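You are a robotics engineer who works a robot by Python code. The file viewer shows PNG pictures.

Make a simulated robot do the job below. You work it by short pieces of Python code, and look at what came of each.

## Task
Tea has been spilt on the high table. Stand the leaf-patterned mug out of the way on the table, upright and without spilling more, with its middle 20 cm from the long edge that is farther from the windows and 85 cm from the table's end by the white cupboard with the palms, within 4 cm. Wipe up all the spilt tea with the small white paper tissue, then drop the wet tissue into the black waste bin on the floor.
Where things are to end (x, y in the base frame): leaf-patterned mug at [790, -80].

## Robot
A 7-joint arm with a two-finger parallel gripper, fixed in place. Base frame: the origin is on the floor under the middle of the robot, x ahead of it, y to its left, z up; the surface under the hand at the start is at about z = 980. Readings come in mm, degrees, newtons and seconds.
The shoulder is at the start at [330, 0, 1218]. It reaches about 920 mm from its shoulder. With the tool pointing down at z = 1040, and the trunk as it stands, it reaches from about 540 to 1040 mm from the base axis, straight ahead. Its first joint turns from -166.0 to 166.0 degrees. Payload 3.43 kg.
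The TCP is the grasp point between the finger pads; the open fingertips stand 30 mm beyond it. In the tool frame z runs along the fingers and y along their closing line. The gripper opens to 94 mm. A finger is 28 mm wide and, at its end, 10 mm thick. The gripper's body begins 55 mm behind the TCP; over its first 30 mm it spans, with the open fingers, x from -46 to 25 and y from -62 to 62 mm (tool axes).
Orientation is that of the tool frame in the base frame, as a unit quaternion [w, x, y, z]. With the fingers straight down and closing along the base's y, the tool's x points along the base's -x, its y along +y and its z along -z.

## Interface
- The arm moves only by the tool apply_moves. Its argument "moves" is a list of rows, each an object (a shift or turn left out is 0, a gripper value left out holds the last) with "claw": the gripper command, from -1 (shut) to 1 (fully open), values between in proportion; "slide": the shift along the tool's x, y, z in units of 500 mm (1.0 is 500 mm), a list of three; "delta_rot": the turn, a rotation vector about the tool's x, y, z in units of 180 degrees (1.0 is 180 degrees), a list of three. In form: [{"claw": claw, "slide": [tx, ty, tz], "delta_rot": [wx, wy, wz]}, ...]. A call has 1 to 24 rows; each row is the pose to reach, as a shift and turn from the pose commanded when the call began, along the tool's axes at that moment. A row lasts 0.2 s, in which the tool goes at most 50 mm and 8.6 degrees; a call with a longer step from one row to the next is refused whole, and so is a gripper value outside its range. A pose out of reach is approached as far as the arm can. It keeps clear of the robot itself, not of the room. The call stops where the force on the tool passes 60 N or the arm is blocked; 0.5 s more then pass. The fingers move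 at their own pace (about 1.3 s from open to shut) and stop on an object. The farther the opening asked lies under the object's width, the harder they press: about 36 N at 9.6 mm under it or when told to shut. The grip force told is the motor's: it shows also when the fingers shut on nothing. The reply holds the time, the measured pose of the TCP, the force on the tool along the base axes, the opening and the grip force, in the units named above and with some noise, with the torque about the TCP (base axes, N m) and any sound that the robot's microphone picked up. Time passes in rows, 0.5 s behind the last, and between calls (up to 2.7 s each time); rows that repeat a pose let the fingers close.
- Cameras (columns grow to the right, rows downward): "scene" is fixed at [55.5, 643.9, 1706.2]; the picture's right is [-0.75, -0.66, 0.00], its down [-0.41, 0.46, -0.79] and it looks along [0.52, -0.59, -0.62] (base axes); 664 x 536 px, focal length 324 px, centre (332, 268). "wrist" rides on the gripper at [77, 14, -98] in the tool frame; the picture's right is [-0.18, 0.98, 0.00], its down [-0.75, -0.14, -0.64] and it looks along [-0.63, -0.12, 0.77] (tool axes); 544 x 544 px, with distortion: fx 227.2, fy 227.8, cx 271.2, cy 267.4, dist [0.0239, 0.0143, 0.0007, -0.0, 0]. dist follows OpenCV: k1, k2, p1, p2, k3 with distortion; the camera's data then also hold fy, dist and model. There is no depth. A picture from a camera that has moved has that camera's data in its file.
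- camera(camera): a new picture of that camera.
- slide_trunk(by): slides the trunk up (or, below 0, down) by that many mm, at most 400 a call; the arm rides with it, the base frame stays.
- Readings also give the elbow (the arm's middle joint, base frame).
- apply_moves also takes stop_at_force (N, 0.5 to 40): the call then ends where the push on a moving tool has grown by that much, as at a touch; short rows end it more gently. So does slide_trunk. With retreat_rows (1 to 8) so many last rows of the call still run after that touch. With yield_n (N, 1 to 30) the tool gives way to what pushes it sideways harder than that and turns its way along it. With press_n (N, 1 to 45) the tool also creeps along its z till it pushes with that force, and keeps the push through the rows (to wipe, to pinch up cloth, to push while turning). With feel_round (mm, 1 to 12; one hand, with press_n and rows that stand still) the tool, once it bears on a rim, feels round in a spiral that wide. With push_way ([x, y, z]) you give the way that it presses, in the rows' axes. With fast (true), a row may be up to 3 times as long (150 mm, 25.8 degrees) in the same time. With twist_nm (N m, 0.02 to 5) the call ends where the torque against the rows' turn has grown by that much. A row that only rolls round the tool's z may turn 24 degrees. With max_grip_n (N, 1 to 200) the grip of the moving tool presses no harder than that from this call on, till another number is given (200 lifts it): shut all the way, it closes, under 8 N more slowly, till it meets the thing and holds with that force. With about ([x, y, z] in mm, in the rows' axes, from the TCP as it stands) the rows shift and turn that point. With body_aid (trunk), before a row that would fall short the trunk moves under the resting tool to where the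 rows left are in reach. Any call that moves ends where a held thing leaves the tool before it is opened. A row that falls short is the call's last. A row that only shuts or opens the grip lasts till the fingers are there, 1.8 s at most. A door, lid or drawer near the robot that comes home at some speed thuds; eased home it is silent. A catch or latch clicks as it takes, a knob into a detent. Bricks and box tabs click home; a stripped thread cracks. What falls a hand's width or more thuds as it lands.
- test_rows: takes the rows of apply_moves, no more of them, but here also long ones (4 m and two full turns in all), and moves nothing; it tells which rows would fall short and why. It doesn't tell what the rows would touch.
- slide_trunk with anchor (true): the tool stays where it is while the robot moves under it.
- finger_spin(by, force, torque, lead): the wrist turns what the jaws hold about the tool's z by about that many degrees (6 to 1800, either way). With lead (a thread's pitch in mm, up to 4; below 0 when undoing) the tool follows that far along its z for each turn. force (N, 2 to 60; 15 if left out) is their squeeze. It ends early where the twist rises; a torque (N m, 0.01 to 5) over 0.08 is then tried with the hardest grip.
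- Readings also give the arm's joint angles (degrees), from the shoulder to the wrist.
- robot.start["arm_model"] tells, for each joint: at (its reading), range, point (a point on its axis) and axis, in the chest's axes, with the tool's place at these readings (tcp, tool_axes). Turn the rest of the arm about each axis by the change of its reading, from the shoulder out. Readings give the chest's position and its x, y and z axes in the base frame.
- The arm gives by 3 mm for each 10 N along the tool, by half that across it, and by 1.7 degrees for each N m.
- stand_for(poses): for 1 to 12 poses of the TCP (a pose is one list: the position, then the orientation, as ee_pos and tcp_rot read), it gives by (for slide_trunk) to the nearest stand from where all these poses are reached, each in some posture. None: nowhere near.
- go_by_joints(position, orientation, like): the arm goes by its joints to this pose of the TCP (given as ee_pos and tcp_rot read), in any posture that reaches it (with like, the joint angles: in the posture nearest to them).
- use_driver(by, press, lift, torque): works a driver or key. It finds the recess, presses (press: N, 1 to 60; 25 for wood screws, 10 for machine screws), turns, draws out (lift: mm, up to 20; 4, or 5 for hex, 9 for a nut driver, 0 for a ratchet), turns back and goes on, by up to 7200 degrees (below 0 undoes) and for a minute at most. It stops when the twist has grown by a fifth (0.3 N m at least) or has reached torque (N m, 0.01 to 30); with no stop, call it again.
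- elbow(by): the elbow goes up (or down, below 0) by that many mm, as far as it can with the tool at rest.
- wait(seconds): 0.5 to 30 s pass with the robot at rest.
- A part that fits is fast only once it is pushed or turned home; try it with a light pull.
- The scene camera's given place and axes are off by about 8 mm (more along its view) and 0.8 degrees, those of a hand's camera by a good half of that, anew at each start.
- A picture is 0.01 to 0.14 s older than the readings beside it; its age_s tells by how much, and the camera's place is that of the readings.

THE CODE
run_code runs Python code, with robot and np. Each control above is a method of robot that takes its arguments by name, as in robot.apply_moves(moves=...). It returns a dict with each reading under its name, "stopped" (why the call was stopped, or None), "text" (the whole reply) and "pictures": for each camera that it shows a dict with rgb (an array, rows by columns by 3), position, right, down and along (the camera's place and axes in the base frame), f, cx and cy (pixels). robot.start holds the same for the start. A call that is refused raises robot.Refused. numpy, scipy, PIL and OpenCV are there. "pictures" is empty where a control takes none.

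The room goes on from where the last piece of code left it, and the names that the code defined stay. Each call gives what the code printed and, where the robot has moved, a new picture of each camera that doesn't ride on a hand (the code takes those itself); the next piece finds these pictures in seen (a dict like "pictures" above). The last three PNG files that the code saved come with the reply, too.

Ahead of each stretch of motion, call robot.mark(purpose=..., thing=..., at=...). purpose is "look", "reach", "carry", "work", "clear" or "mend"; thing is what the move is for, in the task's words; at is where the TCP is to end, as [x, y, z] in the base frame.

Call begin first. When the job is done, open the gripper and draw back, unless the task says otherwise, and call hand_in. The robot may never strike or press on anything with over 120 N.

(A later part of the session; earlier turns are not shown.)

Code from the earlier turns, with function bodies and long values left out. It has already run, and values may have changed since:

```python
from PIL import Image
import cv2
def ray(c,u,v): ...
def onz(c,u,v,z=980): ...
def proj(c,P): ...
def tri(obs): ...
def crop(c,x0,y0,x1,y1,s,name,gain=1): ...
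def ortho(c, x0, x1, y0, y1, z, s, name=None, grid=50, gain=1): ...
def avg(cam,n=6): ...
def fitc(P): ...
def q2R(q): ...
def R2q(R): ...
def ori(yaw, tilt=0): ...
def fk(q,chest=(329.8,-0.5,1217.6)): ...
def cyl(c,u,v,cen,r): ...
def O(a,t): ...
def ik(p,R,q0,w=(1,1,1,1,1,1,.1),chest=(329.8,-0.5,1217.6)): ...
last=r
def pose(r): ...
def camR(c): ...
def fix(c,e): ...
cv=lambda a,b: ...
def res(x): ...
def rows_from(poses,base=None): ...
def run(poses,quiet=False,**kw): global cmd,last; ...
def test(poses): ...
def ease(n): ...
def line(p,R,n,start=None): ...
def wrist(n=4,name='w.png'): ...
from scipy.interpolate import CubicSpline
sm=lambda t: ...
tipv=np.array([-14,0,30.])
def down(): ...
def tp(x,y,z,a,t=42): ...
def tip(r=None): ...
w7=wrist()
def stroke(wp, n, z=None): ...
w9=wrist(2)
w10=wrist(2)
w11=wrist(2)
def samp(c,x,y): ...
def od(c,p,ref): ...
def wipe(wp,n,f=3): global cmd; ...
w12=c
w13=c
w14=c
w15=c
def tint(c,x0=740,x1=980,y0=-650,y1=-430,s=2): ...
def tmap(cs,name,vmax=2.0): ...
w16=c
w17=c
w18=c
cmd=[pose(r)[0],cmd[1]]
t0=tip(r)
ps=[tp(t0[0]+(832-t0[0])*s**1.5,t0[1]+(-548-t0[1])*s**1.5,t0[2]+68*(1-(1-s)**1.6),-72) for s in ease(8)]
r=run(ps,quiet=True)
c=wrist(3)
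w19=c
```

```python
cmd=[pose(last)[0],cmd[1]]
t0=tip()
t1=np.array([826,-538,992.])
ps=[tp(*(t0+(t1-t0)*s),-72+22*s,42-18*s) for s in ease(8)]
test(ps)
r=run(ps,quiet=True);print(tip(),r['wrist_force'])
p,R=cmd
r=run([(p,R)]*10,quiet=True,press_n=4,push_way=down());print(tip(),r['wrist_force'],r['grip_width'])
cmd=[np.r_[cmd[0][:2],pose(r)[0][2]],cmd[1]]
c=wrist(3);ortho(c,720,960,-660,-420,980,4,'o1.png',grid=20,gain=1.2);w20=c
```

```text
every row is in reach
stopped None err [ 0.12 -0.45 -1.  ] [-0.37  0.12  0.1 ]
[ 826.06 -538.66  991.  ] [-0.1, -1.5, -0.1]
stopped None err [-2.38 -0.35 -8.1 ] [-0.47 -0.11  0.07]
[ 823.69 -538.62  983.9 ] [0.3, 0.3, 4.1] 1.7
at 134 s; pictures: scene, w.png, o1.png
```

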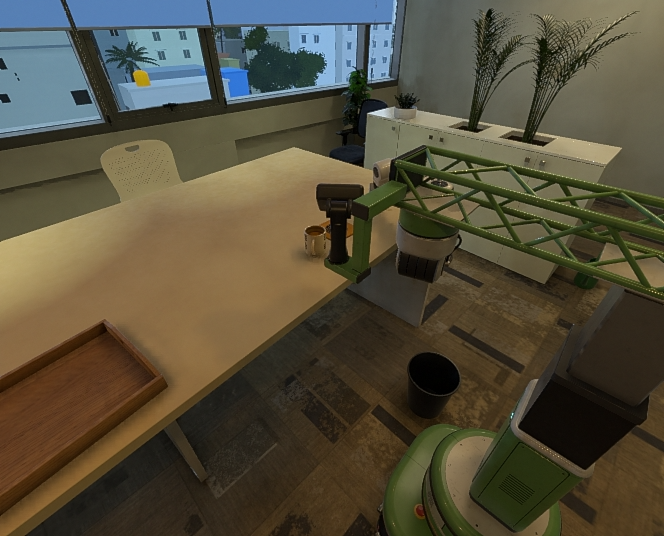

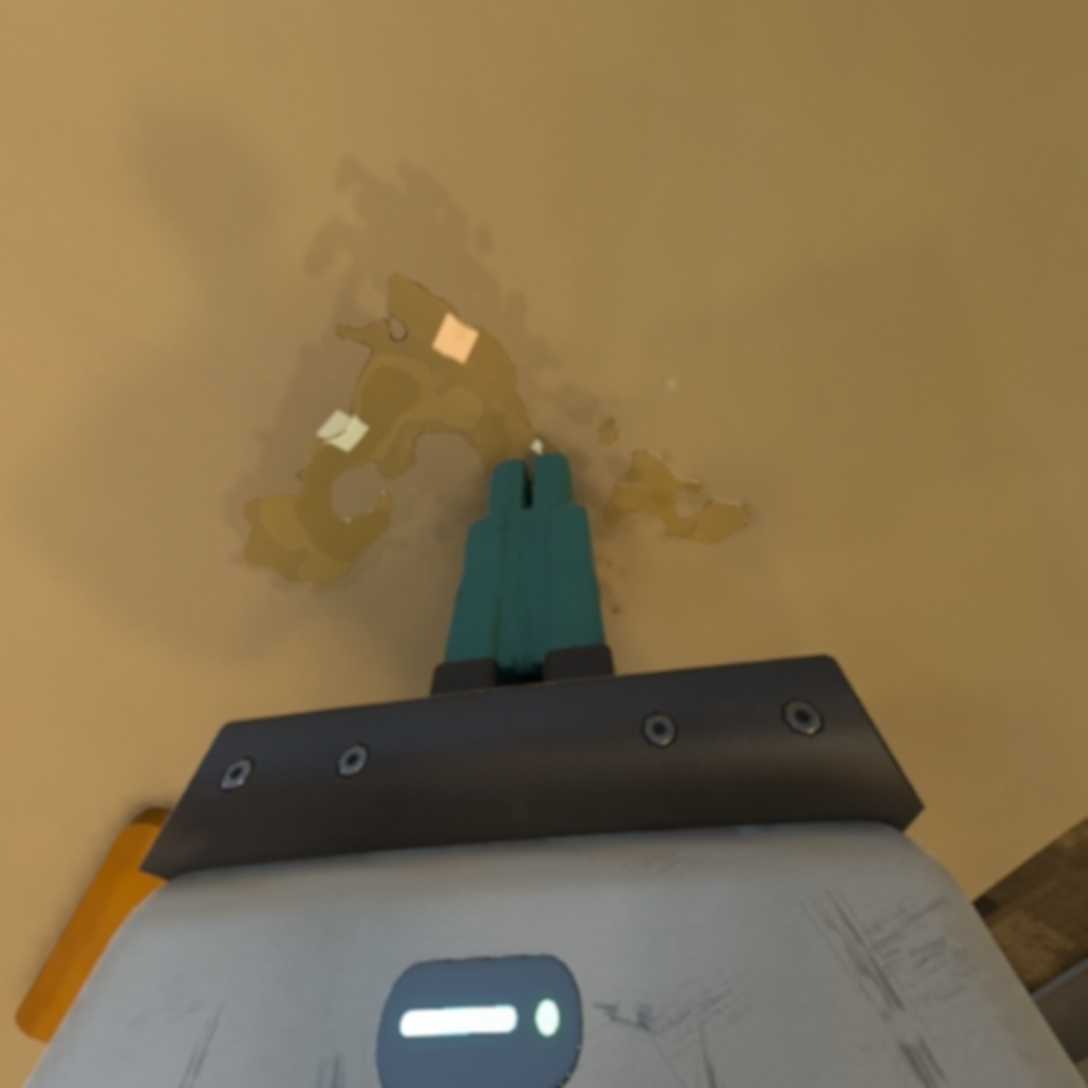

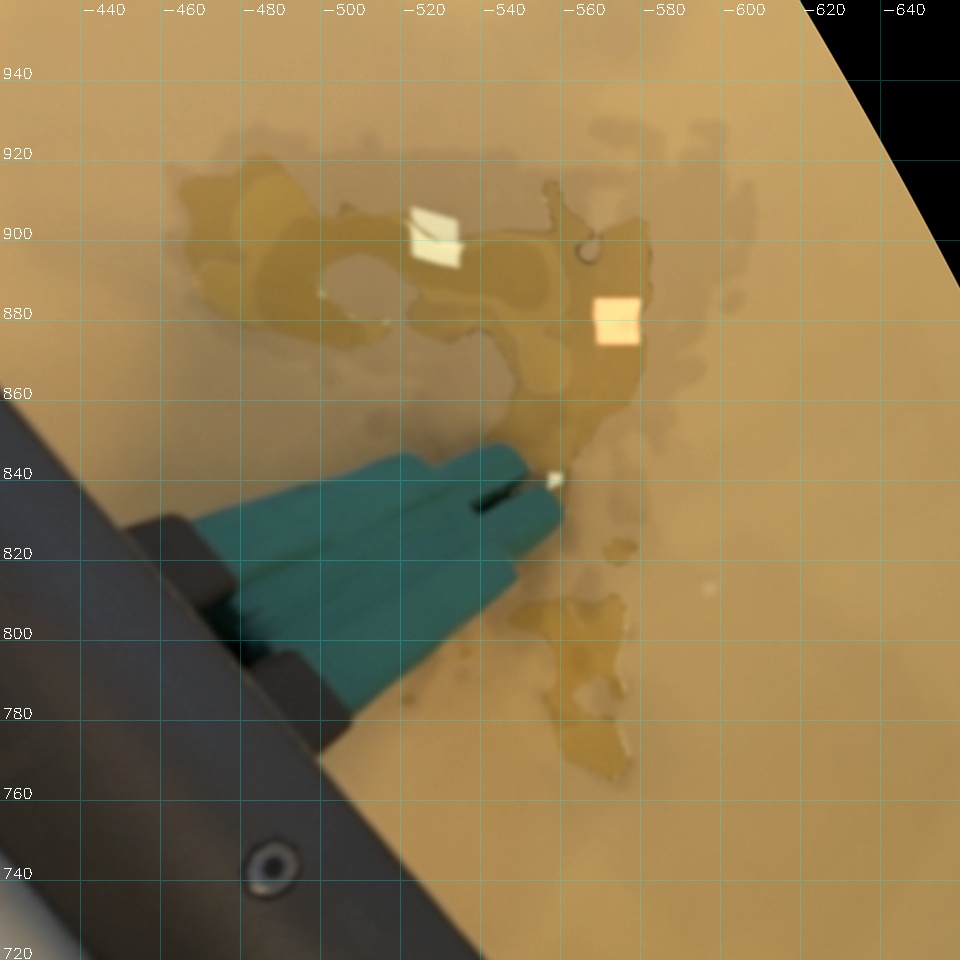

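```python
def stroke(wp,n,z=None):
    wp=np.array([list(w)+[42]*(4-len(w)) for w in wp],float);d=np.r_[0,np.cumsum(np.linalg.norm(np.diff(wp[:,:2],axis=0),axis=1))]
    f=CubicSpline(d,wp,bc_type='natural')
    if z is None: z=(cmd[0]+cmd[1].apply(tipv))[2]
    return [tp(*f(s)[:2],z,f(s)[2],f(s)[3]) for s in np.linspace(0,d[-1],n+1)[1:]]
s1=avg('scene',3);crop(s1,350,190,410,250,14,'c2.png',1.3)
robot.mark(purpose='work',thing='spilt tea',at=tp(885,-570,983,-45,34)[0].tolist())
wipe([(826,-538,-50,24),(850,-558,-47,28),(885,-570,-45,34)],24,4)
c=wrist(3);ortho(c,720,960,-660,-420,980,4,'o1.png',grid=20,gain=1.2);w21=c
```

```text
stopped None err [-2.54 -0.06 -0.5 ] [-0.06  0.17 -0.03]
139.2 [ 882.35 -570.09  983.39] [-1.1, -0.3, 3.5] 1.7
at 139 s; pictures: scene, c2.png, w.png, o1.png
```

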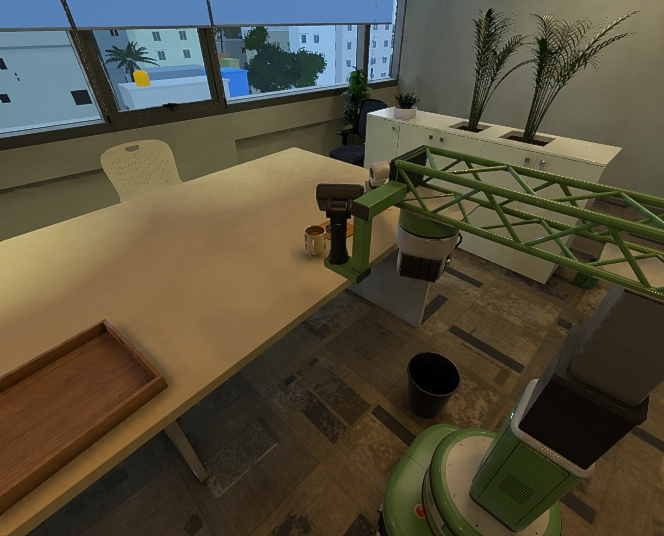

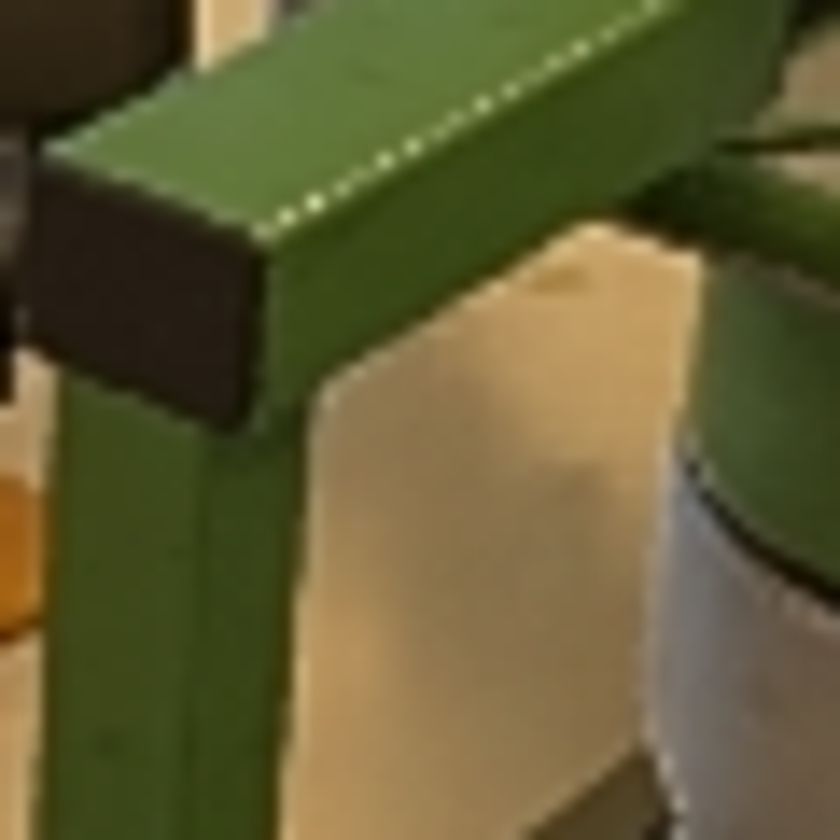

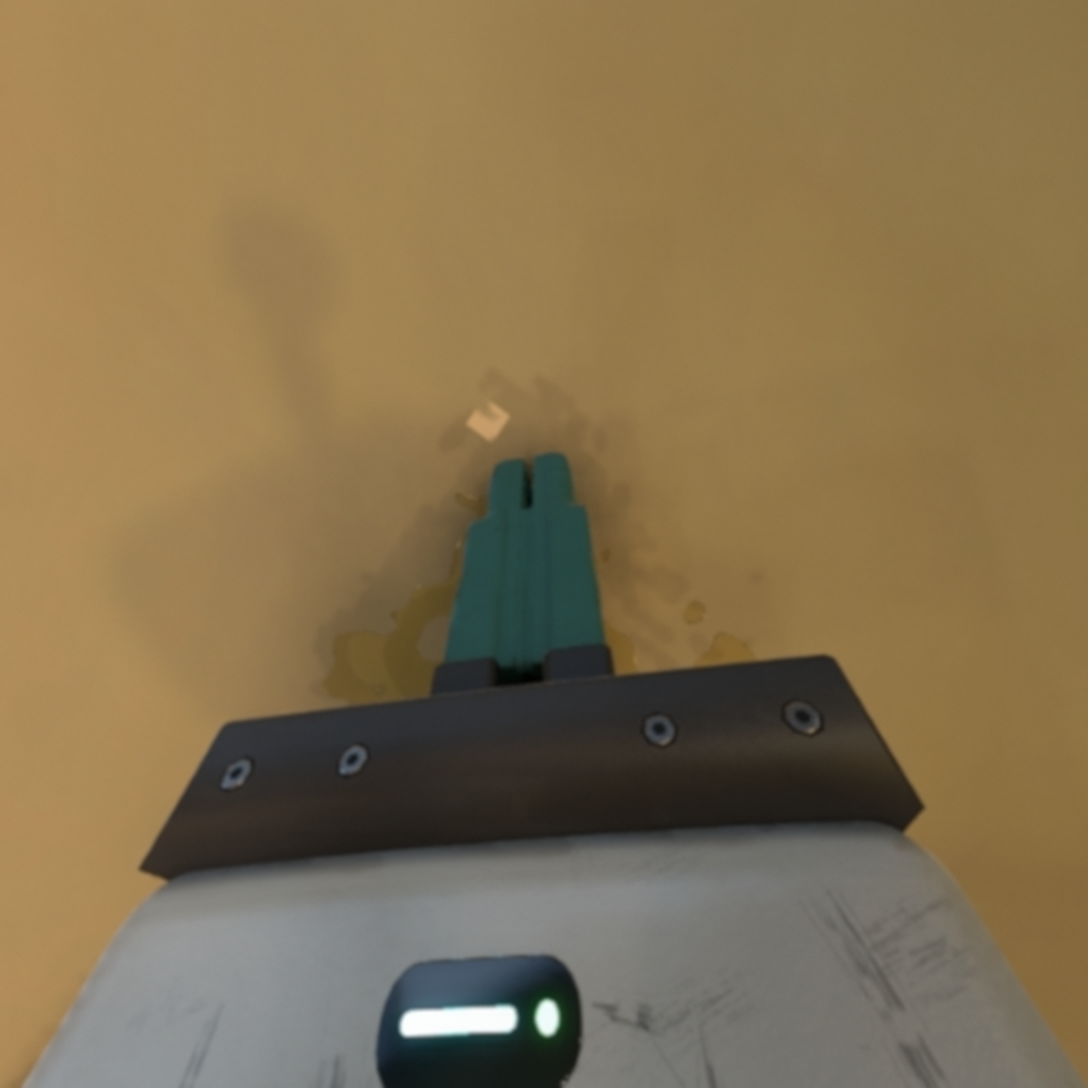

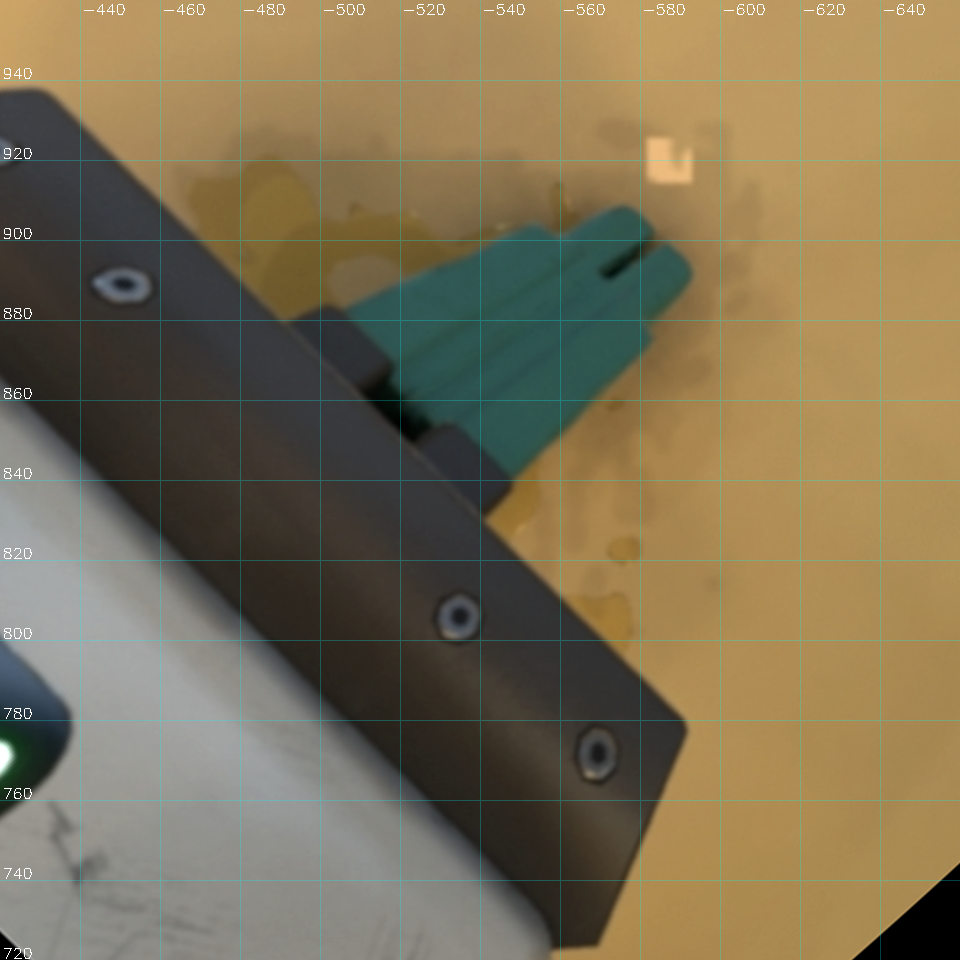

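```python
robot.mark(purpose='work',thing='spilt tea',at=tp(908,-455,983,-45,28)[0].tolist())
wipe([(885,-570,-45,34),(902,-574,-45,38),(903,-555,-45,35),(897,-530,-45,31)],24,4)
wipe([(897,-530,-45,31),(902,-495,-45,28),(908,-455,-45,28)],24,4)
c=wrist(3);ortho(c,720,960,-660,-420,980,4,'o1.png',grid=20,gain=1.2);w22=c
tmap([w20,w21,w22],'t.png')
```

```text
stopped None err [-1.76 -1.34 -2.33] [-0.75 -0.1  -0.1 ]
144.5 [ 895.29 -531.78  981.11] [-0.4, -2.4, 3.2] 1.7
stopped None err [-1.68 -2.02  1.36] [-0.25  0.42 -0.06]
149.7 [ 906.07 -457.16  982.44] [0.5, -1.4, 3.7] 1.7
bg 1.48 vol 2951 area 5466
bg 1.48 vol 1004 area 2257
bg 1.54 vol 3284 area 5266
at 150 s; pictures: scene, w.png, o1.png, t.png
```

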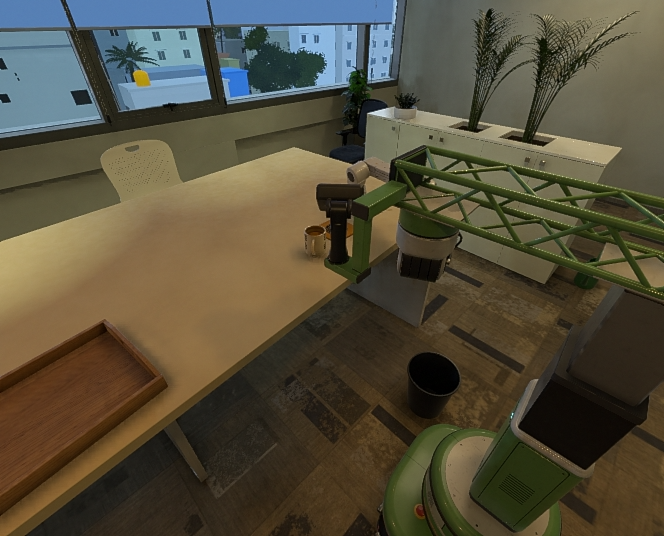

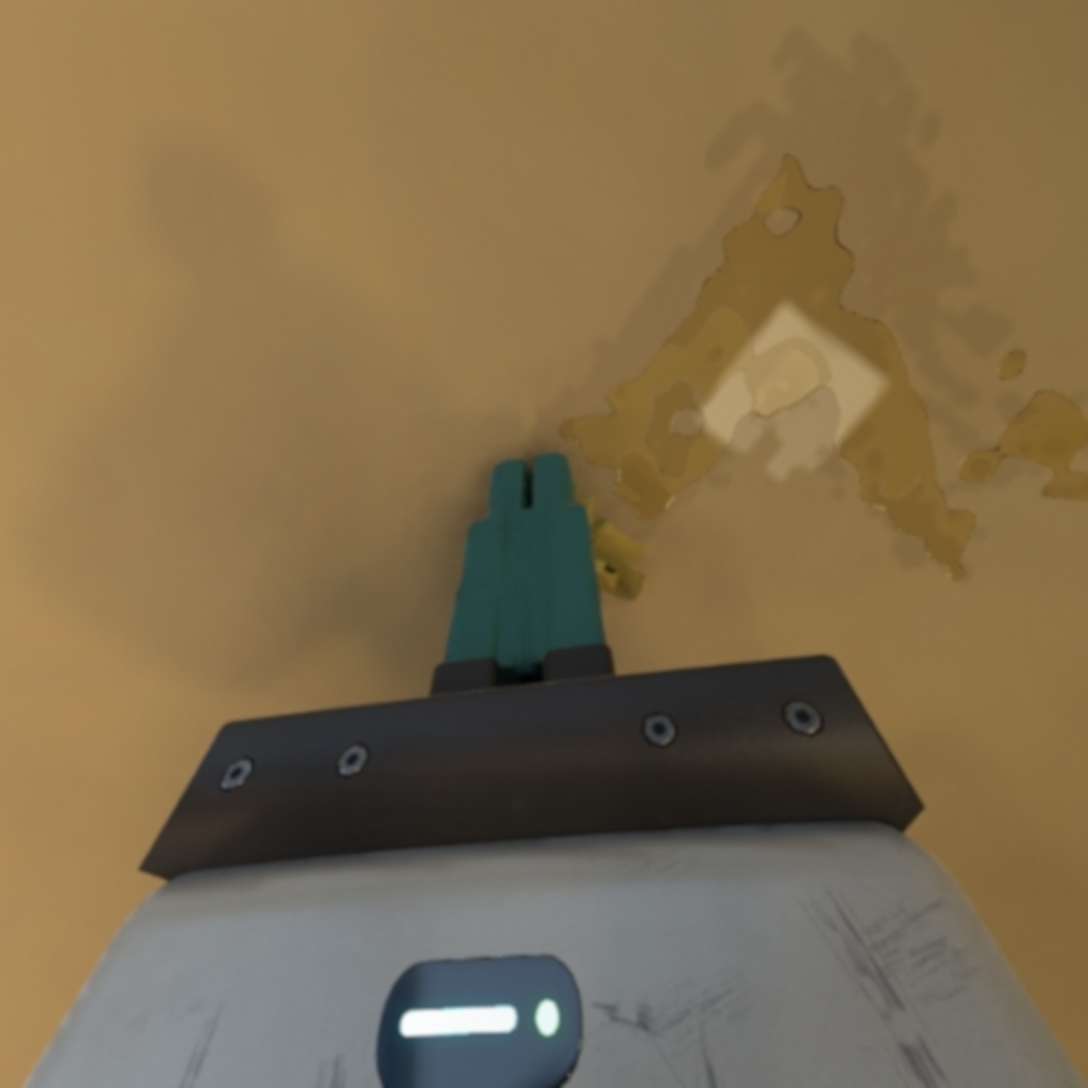

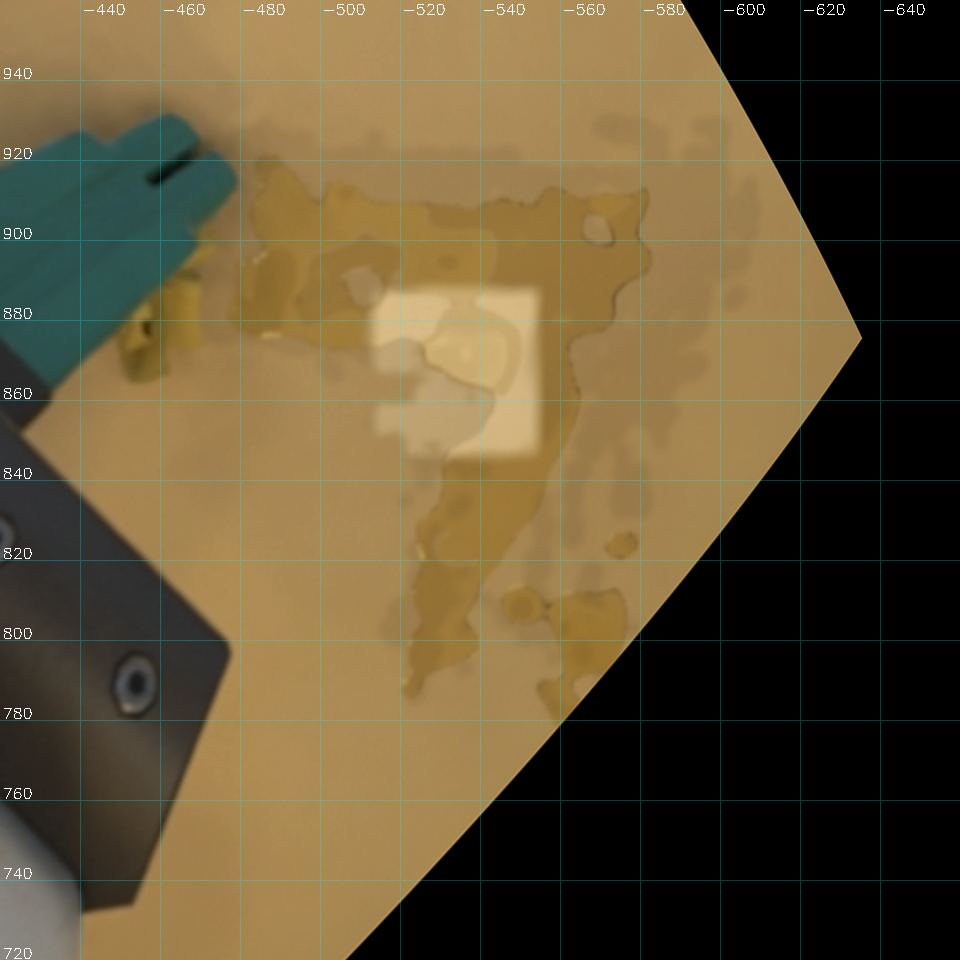

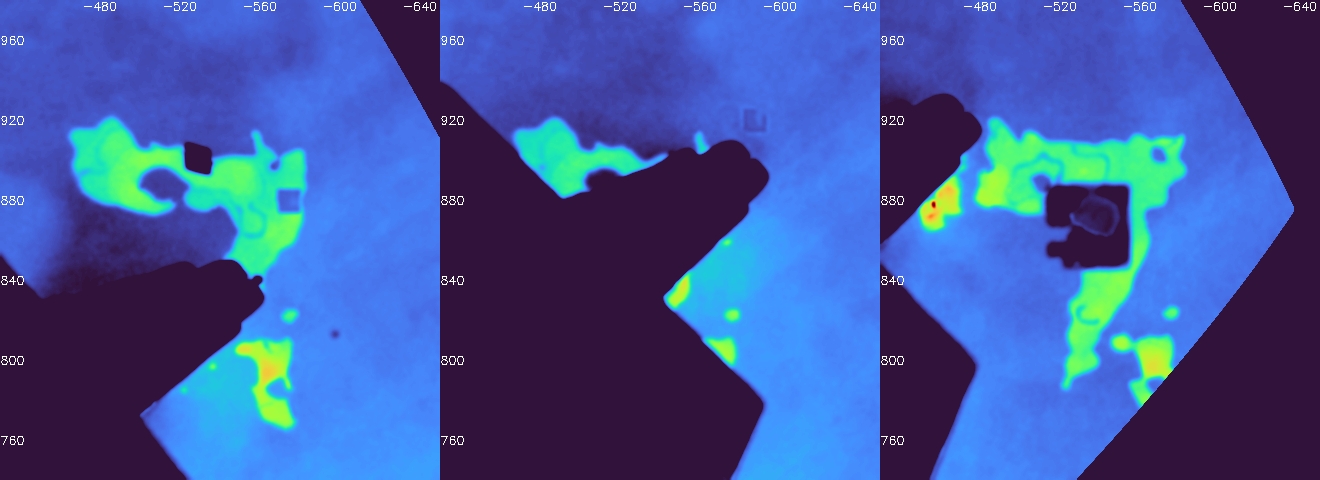

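```python
ims=[]
for c,(u,v) in [(w9,(200,260)),(w10,(200,270)),(w12,(325,265)),(w13,(325,265)),(w15,(215,275)),(w17,(215,275)),(w18,(215,275)),(w22,(320,265))]:
    ims.append(np.array(Image.fromarray(np.clip(c['rgb'][v-70:v+70,u-55:u+55]*1.3,0,255).astype(np.uint8)).resize((385,490),Image.BICUBIC)))
Image.fromarray(np.vstack([np.hstack(ims[:4]),np.hstack(ims[4:])])).save('t.png')
c=wrist(12,None);w22=c
im=c['rgb'][0:330,240:544].astype(float)
im=np.clip((im-[90,65,20])*[3,3,3.2],0,255).astype(np.uint8)
Image.fromarray(im).resize((304*4,330*4),Image.BICUBIC).save('c0.png')
```

```text
at 150 s; pictures: t.png, c0.png
```

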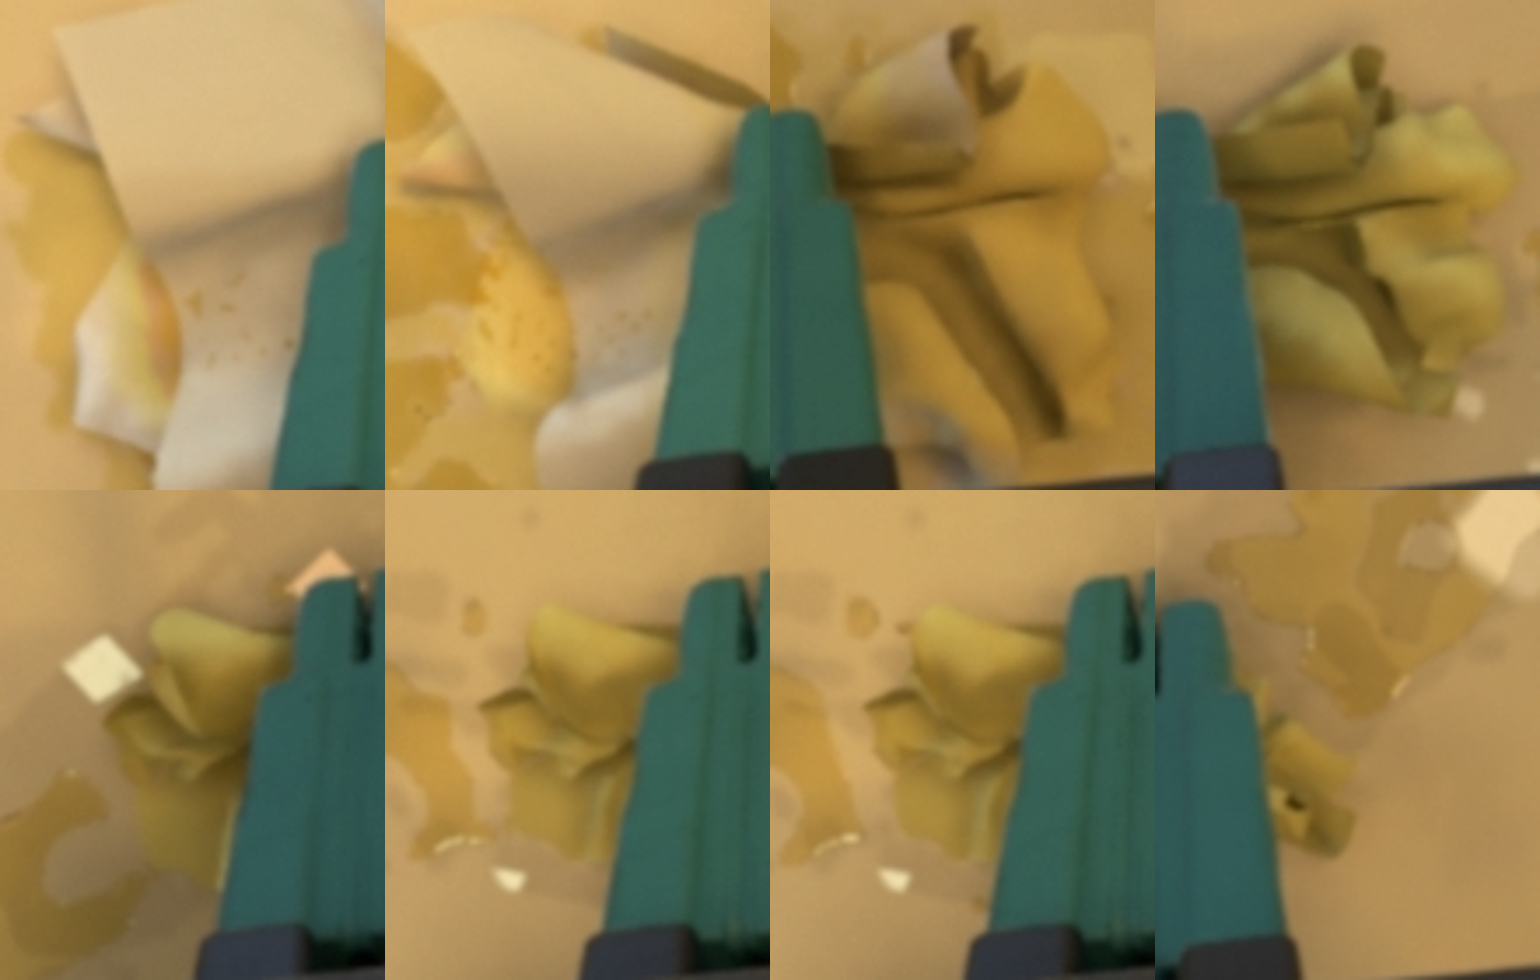

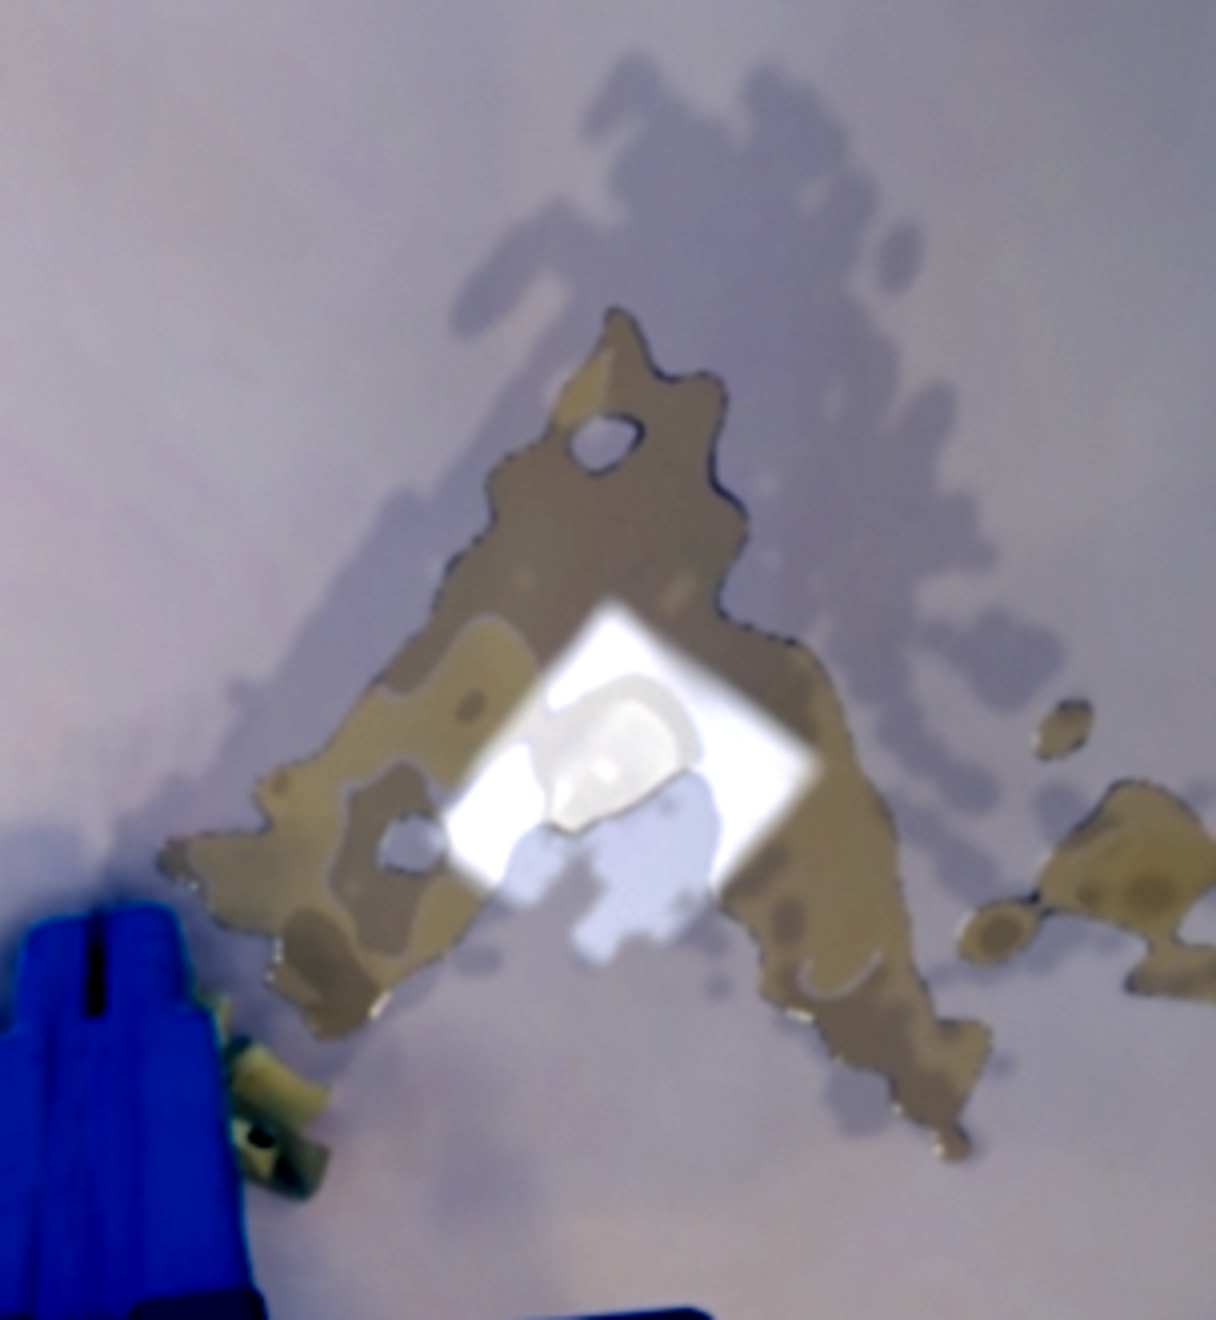

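```python
cmd=[pose(last)[0],cmd[1]]
t0=tip()
robot.mark(purpose='work',thing='spilt tea',at=tp(897,-535,986,-10)[0].tolist())
ps=[tp(t0[0]+(900-t0[0])*s,t0[1]+(-462-t0[1])*s,t0[2]+75*s,-45+35*s,28+14*s) for s in ease(8)]
r=run(ps,quiet=True);print(tip())
w23=wrist(3,None)
r=robot.wait(seconds=30)
c=wrist(3);ortho(c,720,960,-660,-420,980,4,'o1.png',grid=20,gain=1.2);w24=c
tmap([w22,w23,w24],'t.png')
```

```text
stopped None err [ 0.42  1.72 -1.4 ] [-0.08  0.16  0.01]
[ 900.34 -460.32 1056.01]
bg 1.54 vol 3288 area 5269
bg 1.49 vol 2650 area 4702
bg 1.50 vol 2684 area 4718
at 184 s; pictures: scene, w.png, o1.png, t.png
```

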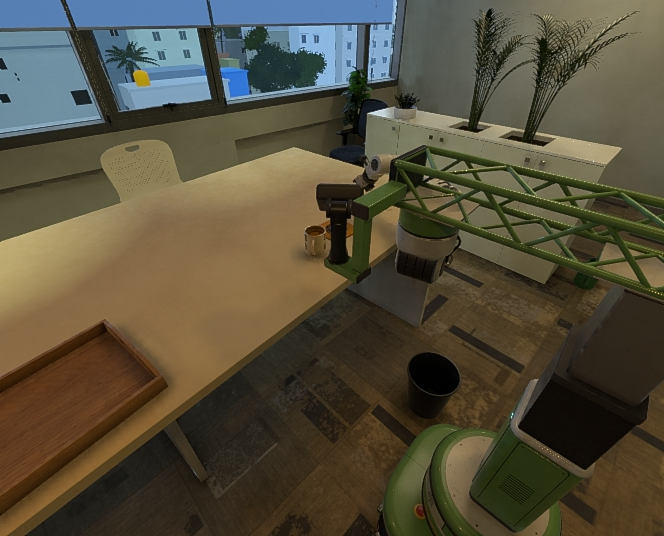

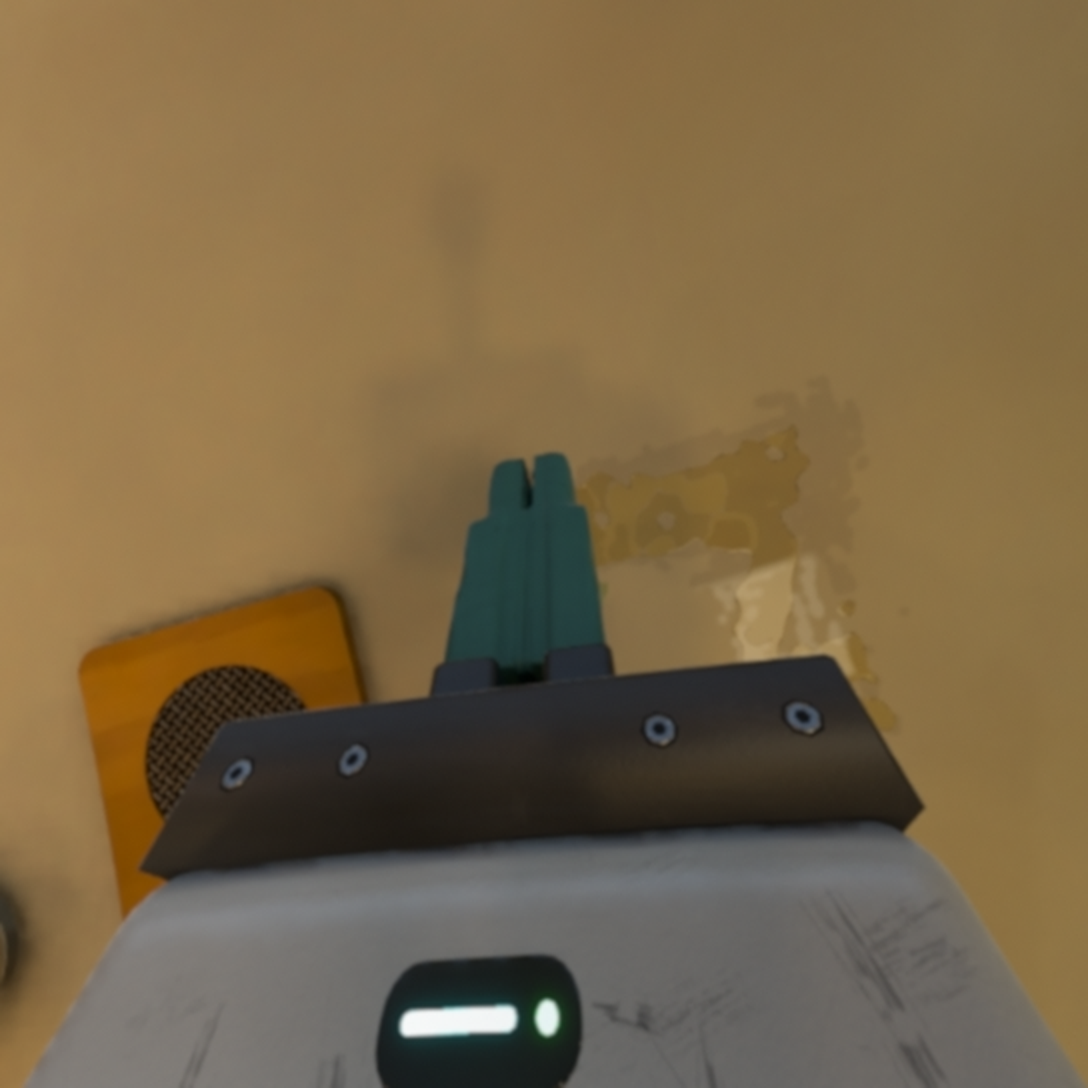

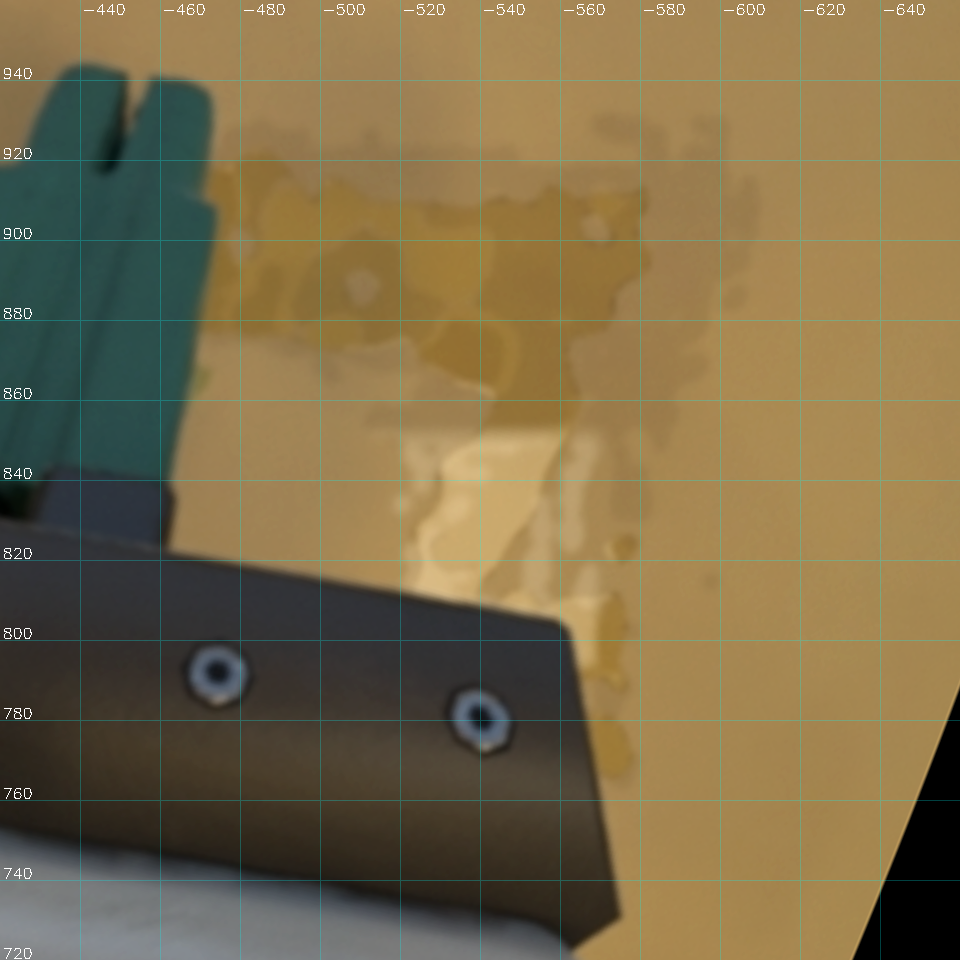

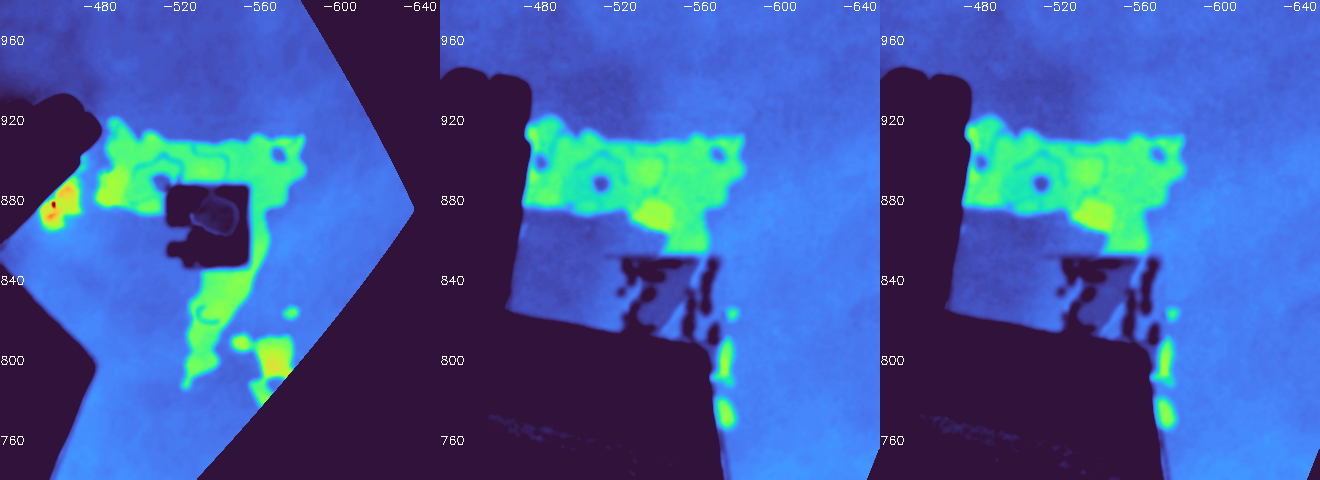

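```python
cmd=[pose(r)[0],cmd[1]]
t0=tip(r)
t1=np.array([900,-522,985.])
ps=[]
for s in ease(14):
    p=t0+(t1-t0)*s**1.3; p[2]=t0[2]+(t1[2]-t0[2])*s
    ps.append(tp(*p,-10))
r=run(ps,quiet=True);print(tip())
w25=wrist(2,None);ortho(w25,720,960,-660,-420,980,4,'o0.png',grid=20,gain=1.2)
def drag(wp,n,z=None):
    ps=stroke(wp,n,z)
    tx=robot.test_rows(moves=rows_from(ps))['text']
    if 'every row' not in tx: print(tx); raise RuntimeError('reach')
    r=run(ps,quiet=True);print(r['clock'],tip(),r['wrist_force'],r['grip_width'])
drag([(900,-522,-10),(899,-545,-14)],24)
drag([(899,-545,-14),(898,-570,-18)],24)
drag([(898,-570,-18),(892,-595,-28)],24)
c=wrist(3,None);ortho(c,720,960,-660,-420,980,4,'o1.png',grid=20,gain=1.2);w26=c
tmap([w24,w25,w26],'t.png')
```

```text
stopped None err [ 0.62 -0.48 -1.06] [-0.14  0.27 -0.14]
[ 900.47 -522.58  983.9 ]
stopped None err [-0.12 -2.54 -0.36] [-0.53  0.05  0.02]
192.2 [ 898.86 -547.83  984.65] [0.4, 0.4, 0.6] 1.7
stopped None err [0.4  0.21 0.94] [-0.44  0.32  0.31]
197.5 [ 898.24 -569.98  985.91] [-1.2, -0.5, -0.1] 1.7
stopped None err [-0.66 -0.74  0.04] [-0.28 -0.06  0.26]
202.6 [ 891.39 -595.86  985.07] [0.1, -0.6, -0.6] 1.7
bg 1.50 vol 2684 area 4718
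bg 1.48 vol 1419 area 2730
bg 1.48 vol 1172 area 2240
at 203 s; pictures: scene, o0.png, o1.png, t.png
```

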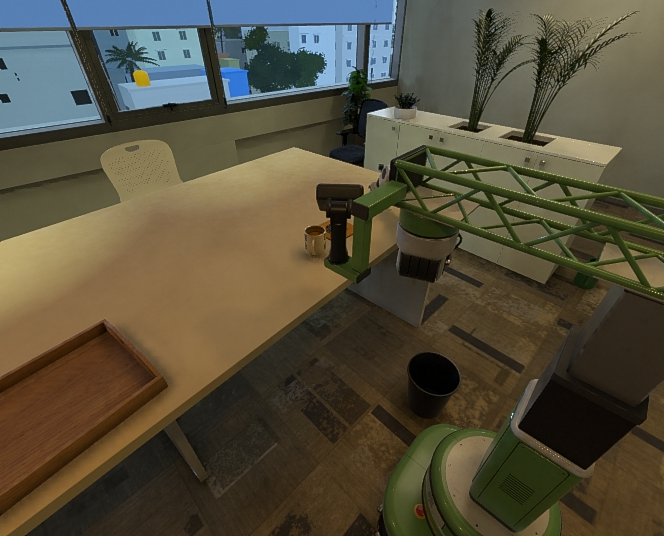

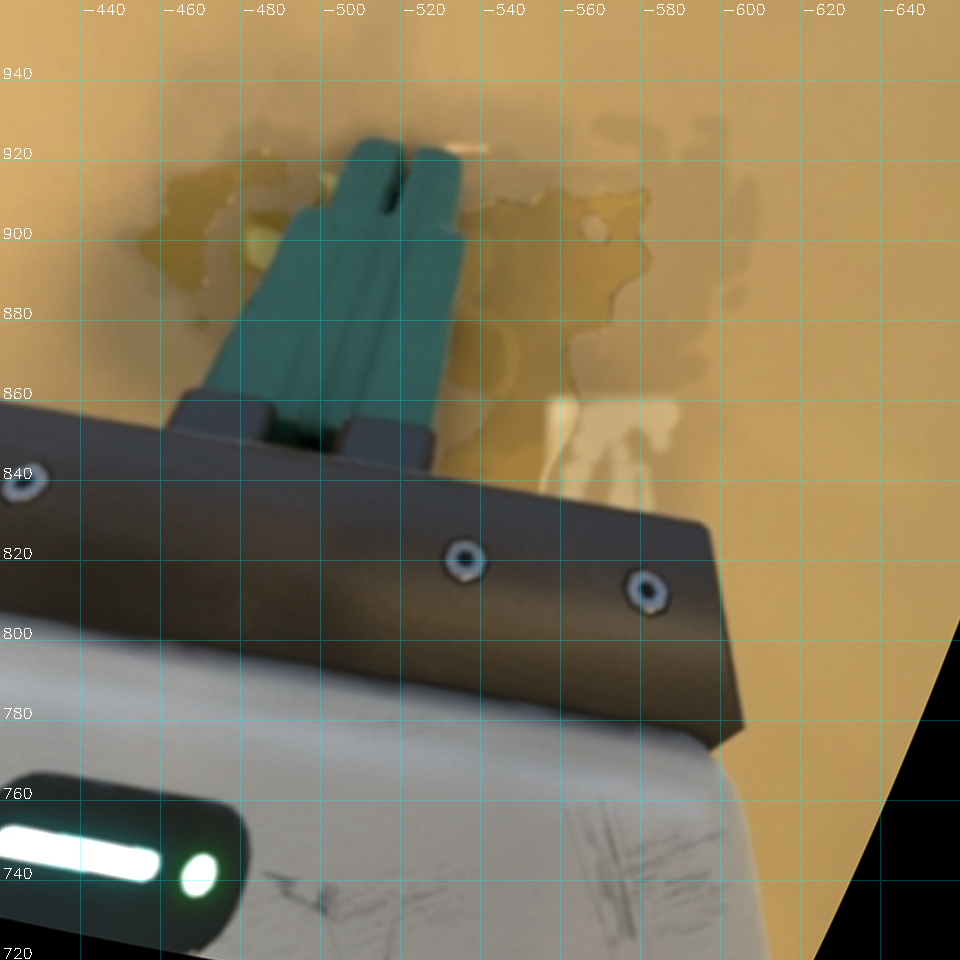

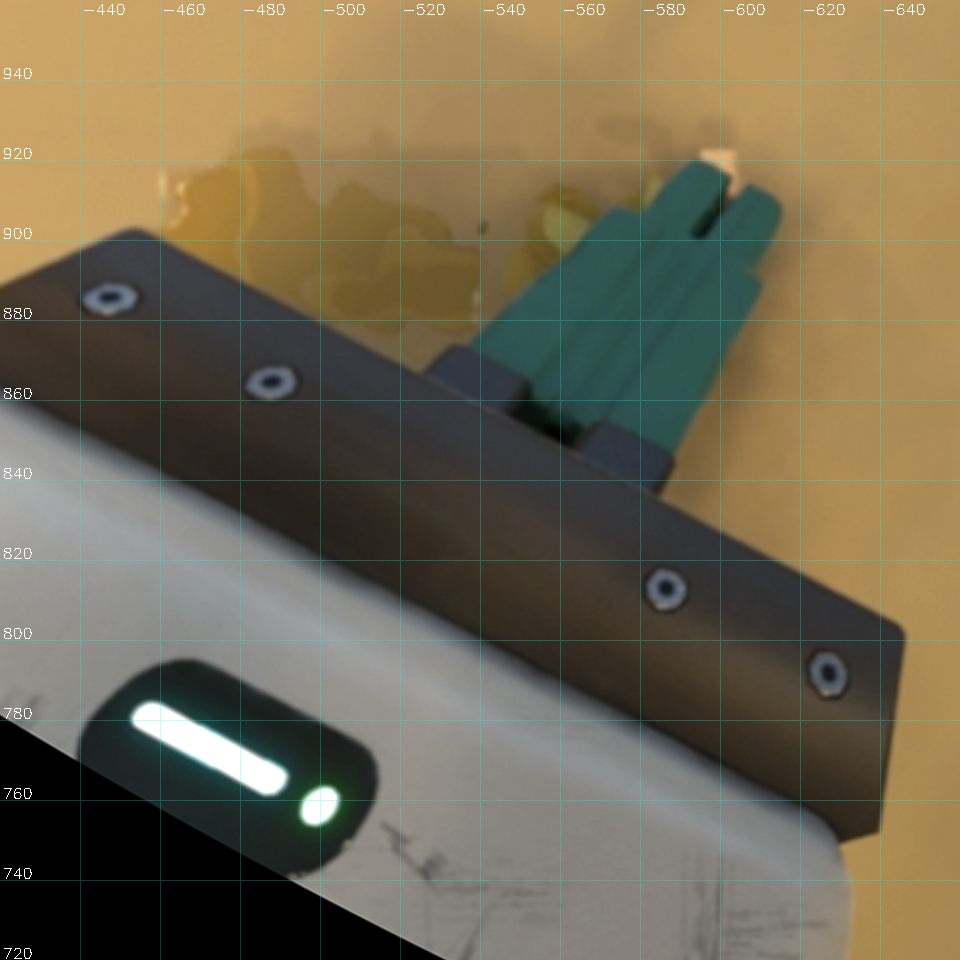

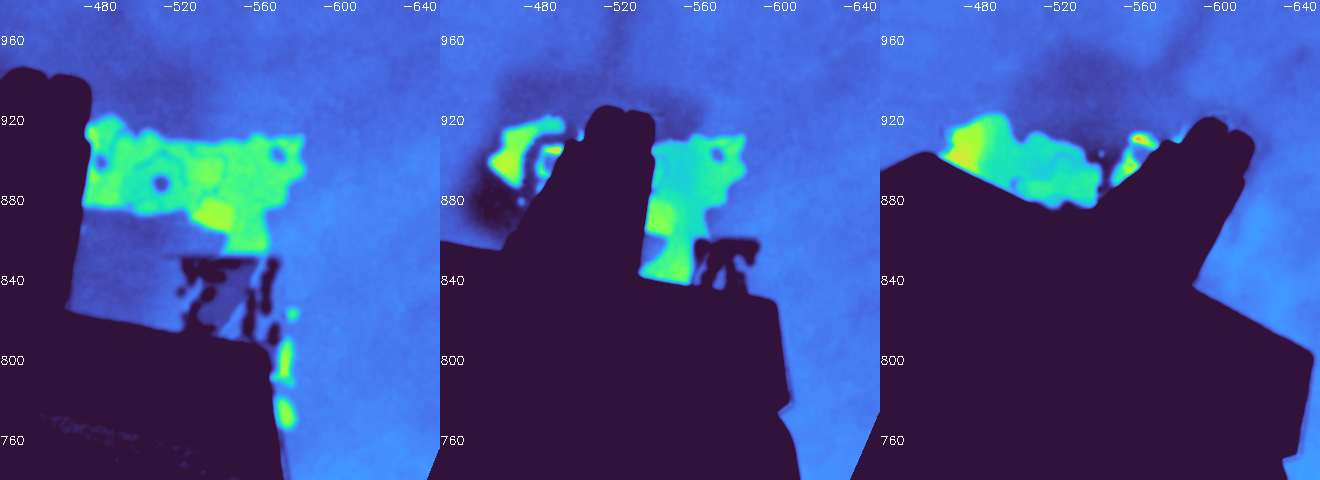

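```python
robot.mark(purpose='work',thing='spilt tea',at=tp(780,-528,984,-95)[0].tolist())
ps=stroke([(892,-595,-28),(882,-596,-42),(870,-590,-56)],24,983.5)
r=run([(p,R,-1) for p,R in ps],max_grip_n=2)
c=wrist(3);ortho(c,720,960,-660,-420,980,4,'o1.png',grid=20,gain=1.2);w27=c
```

```text
clock: 207.7
ee_pos: [864.3, -582.2, 1013.6]
tcp_rot: [0.167, 0.825, -0.436, 0.317]
wrist_force: [-1.2, -0.2, 0.6]
torque: [-0.02, -0.05, 0.0]
grip_width: 1.5
finger_force: 4.2
joint angles: [70.8, 90.7, -97.9, 43.8, -108.7, 49.3, 38.7]
elbow: [487.3, -340.7, 1219.0]
joints allow a turn about the tool's z of: [140.0, -210.0]
trunk travel left (down, up): [-415.0, 195.0]
chest position: [329.2, -0.0, 1220.1]
chest axes: [[1.0, 0.0, -0.0001], [0.0, 1.0, 0.0001], [0.0001, -0.0001, 1.0]]
stopped None err [-0.29 -0.22 -1.56] [ 0.02 -0.05  0.31]
at 208 s; pictures: scene, w.png, o1.png
```

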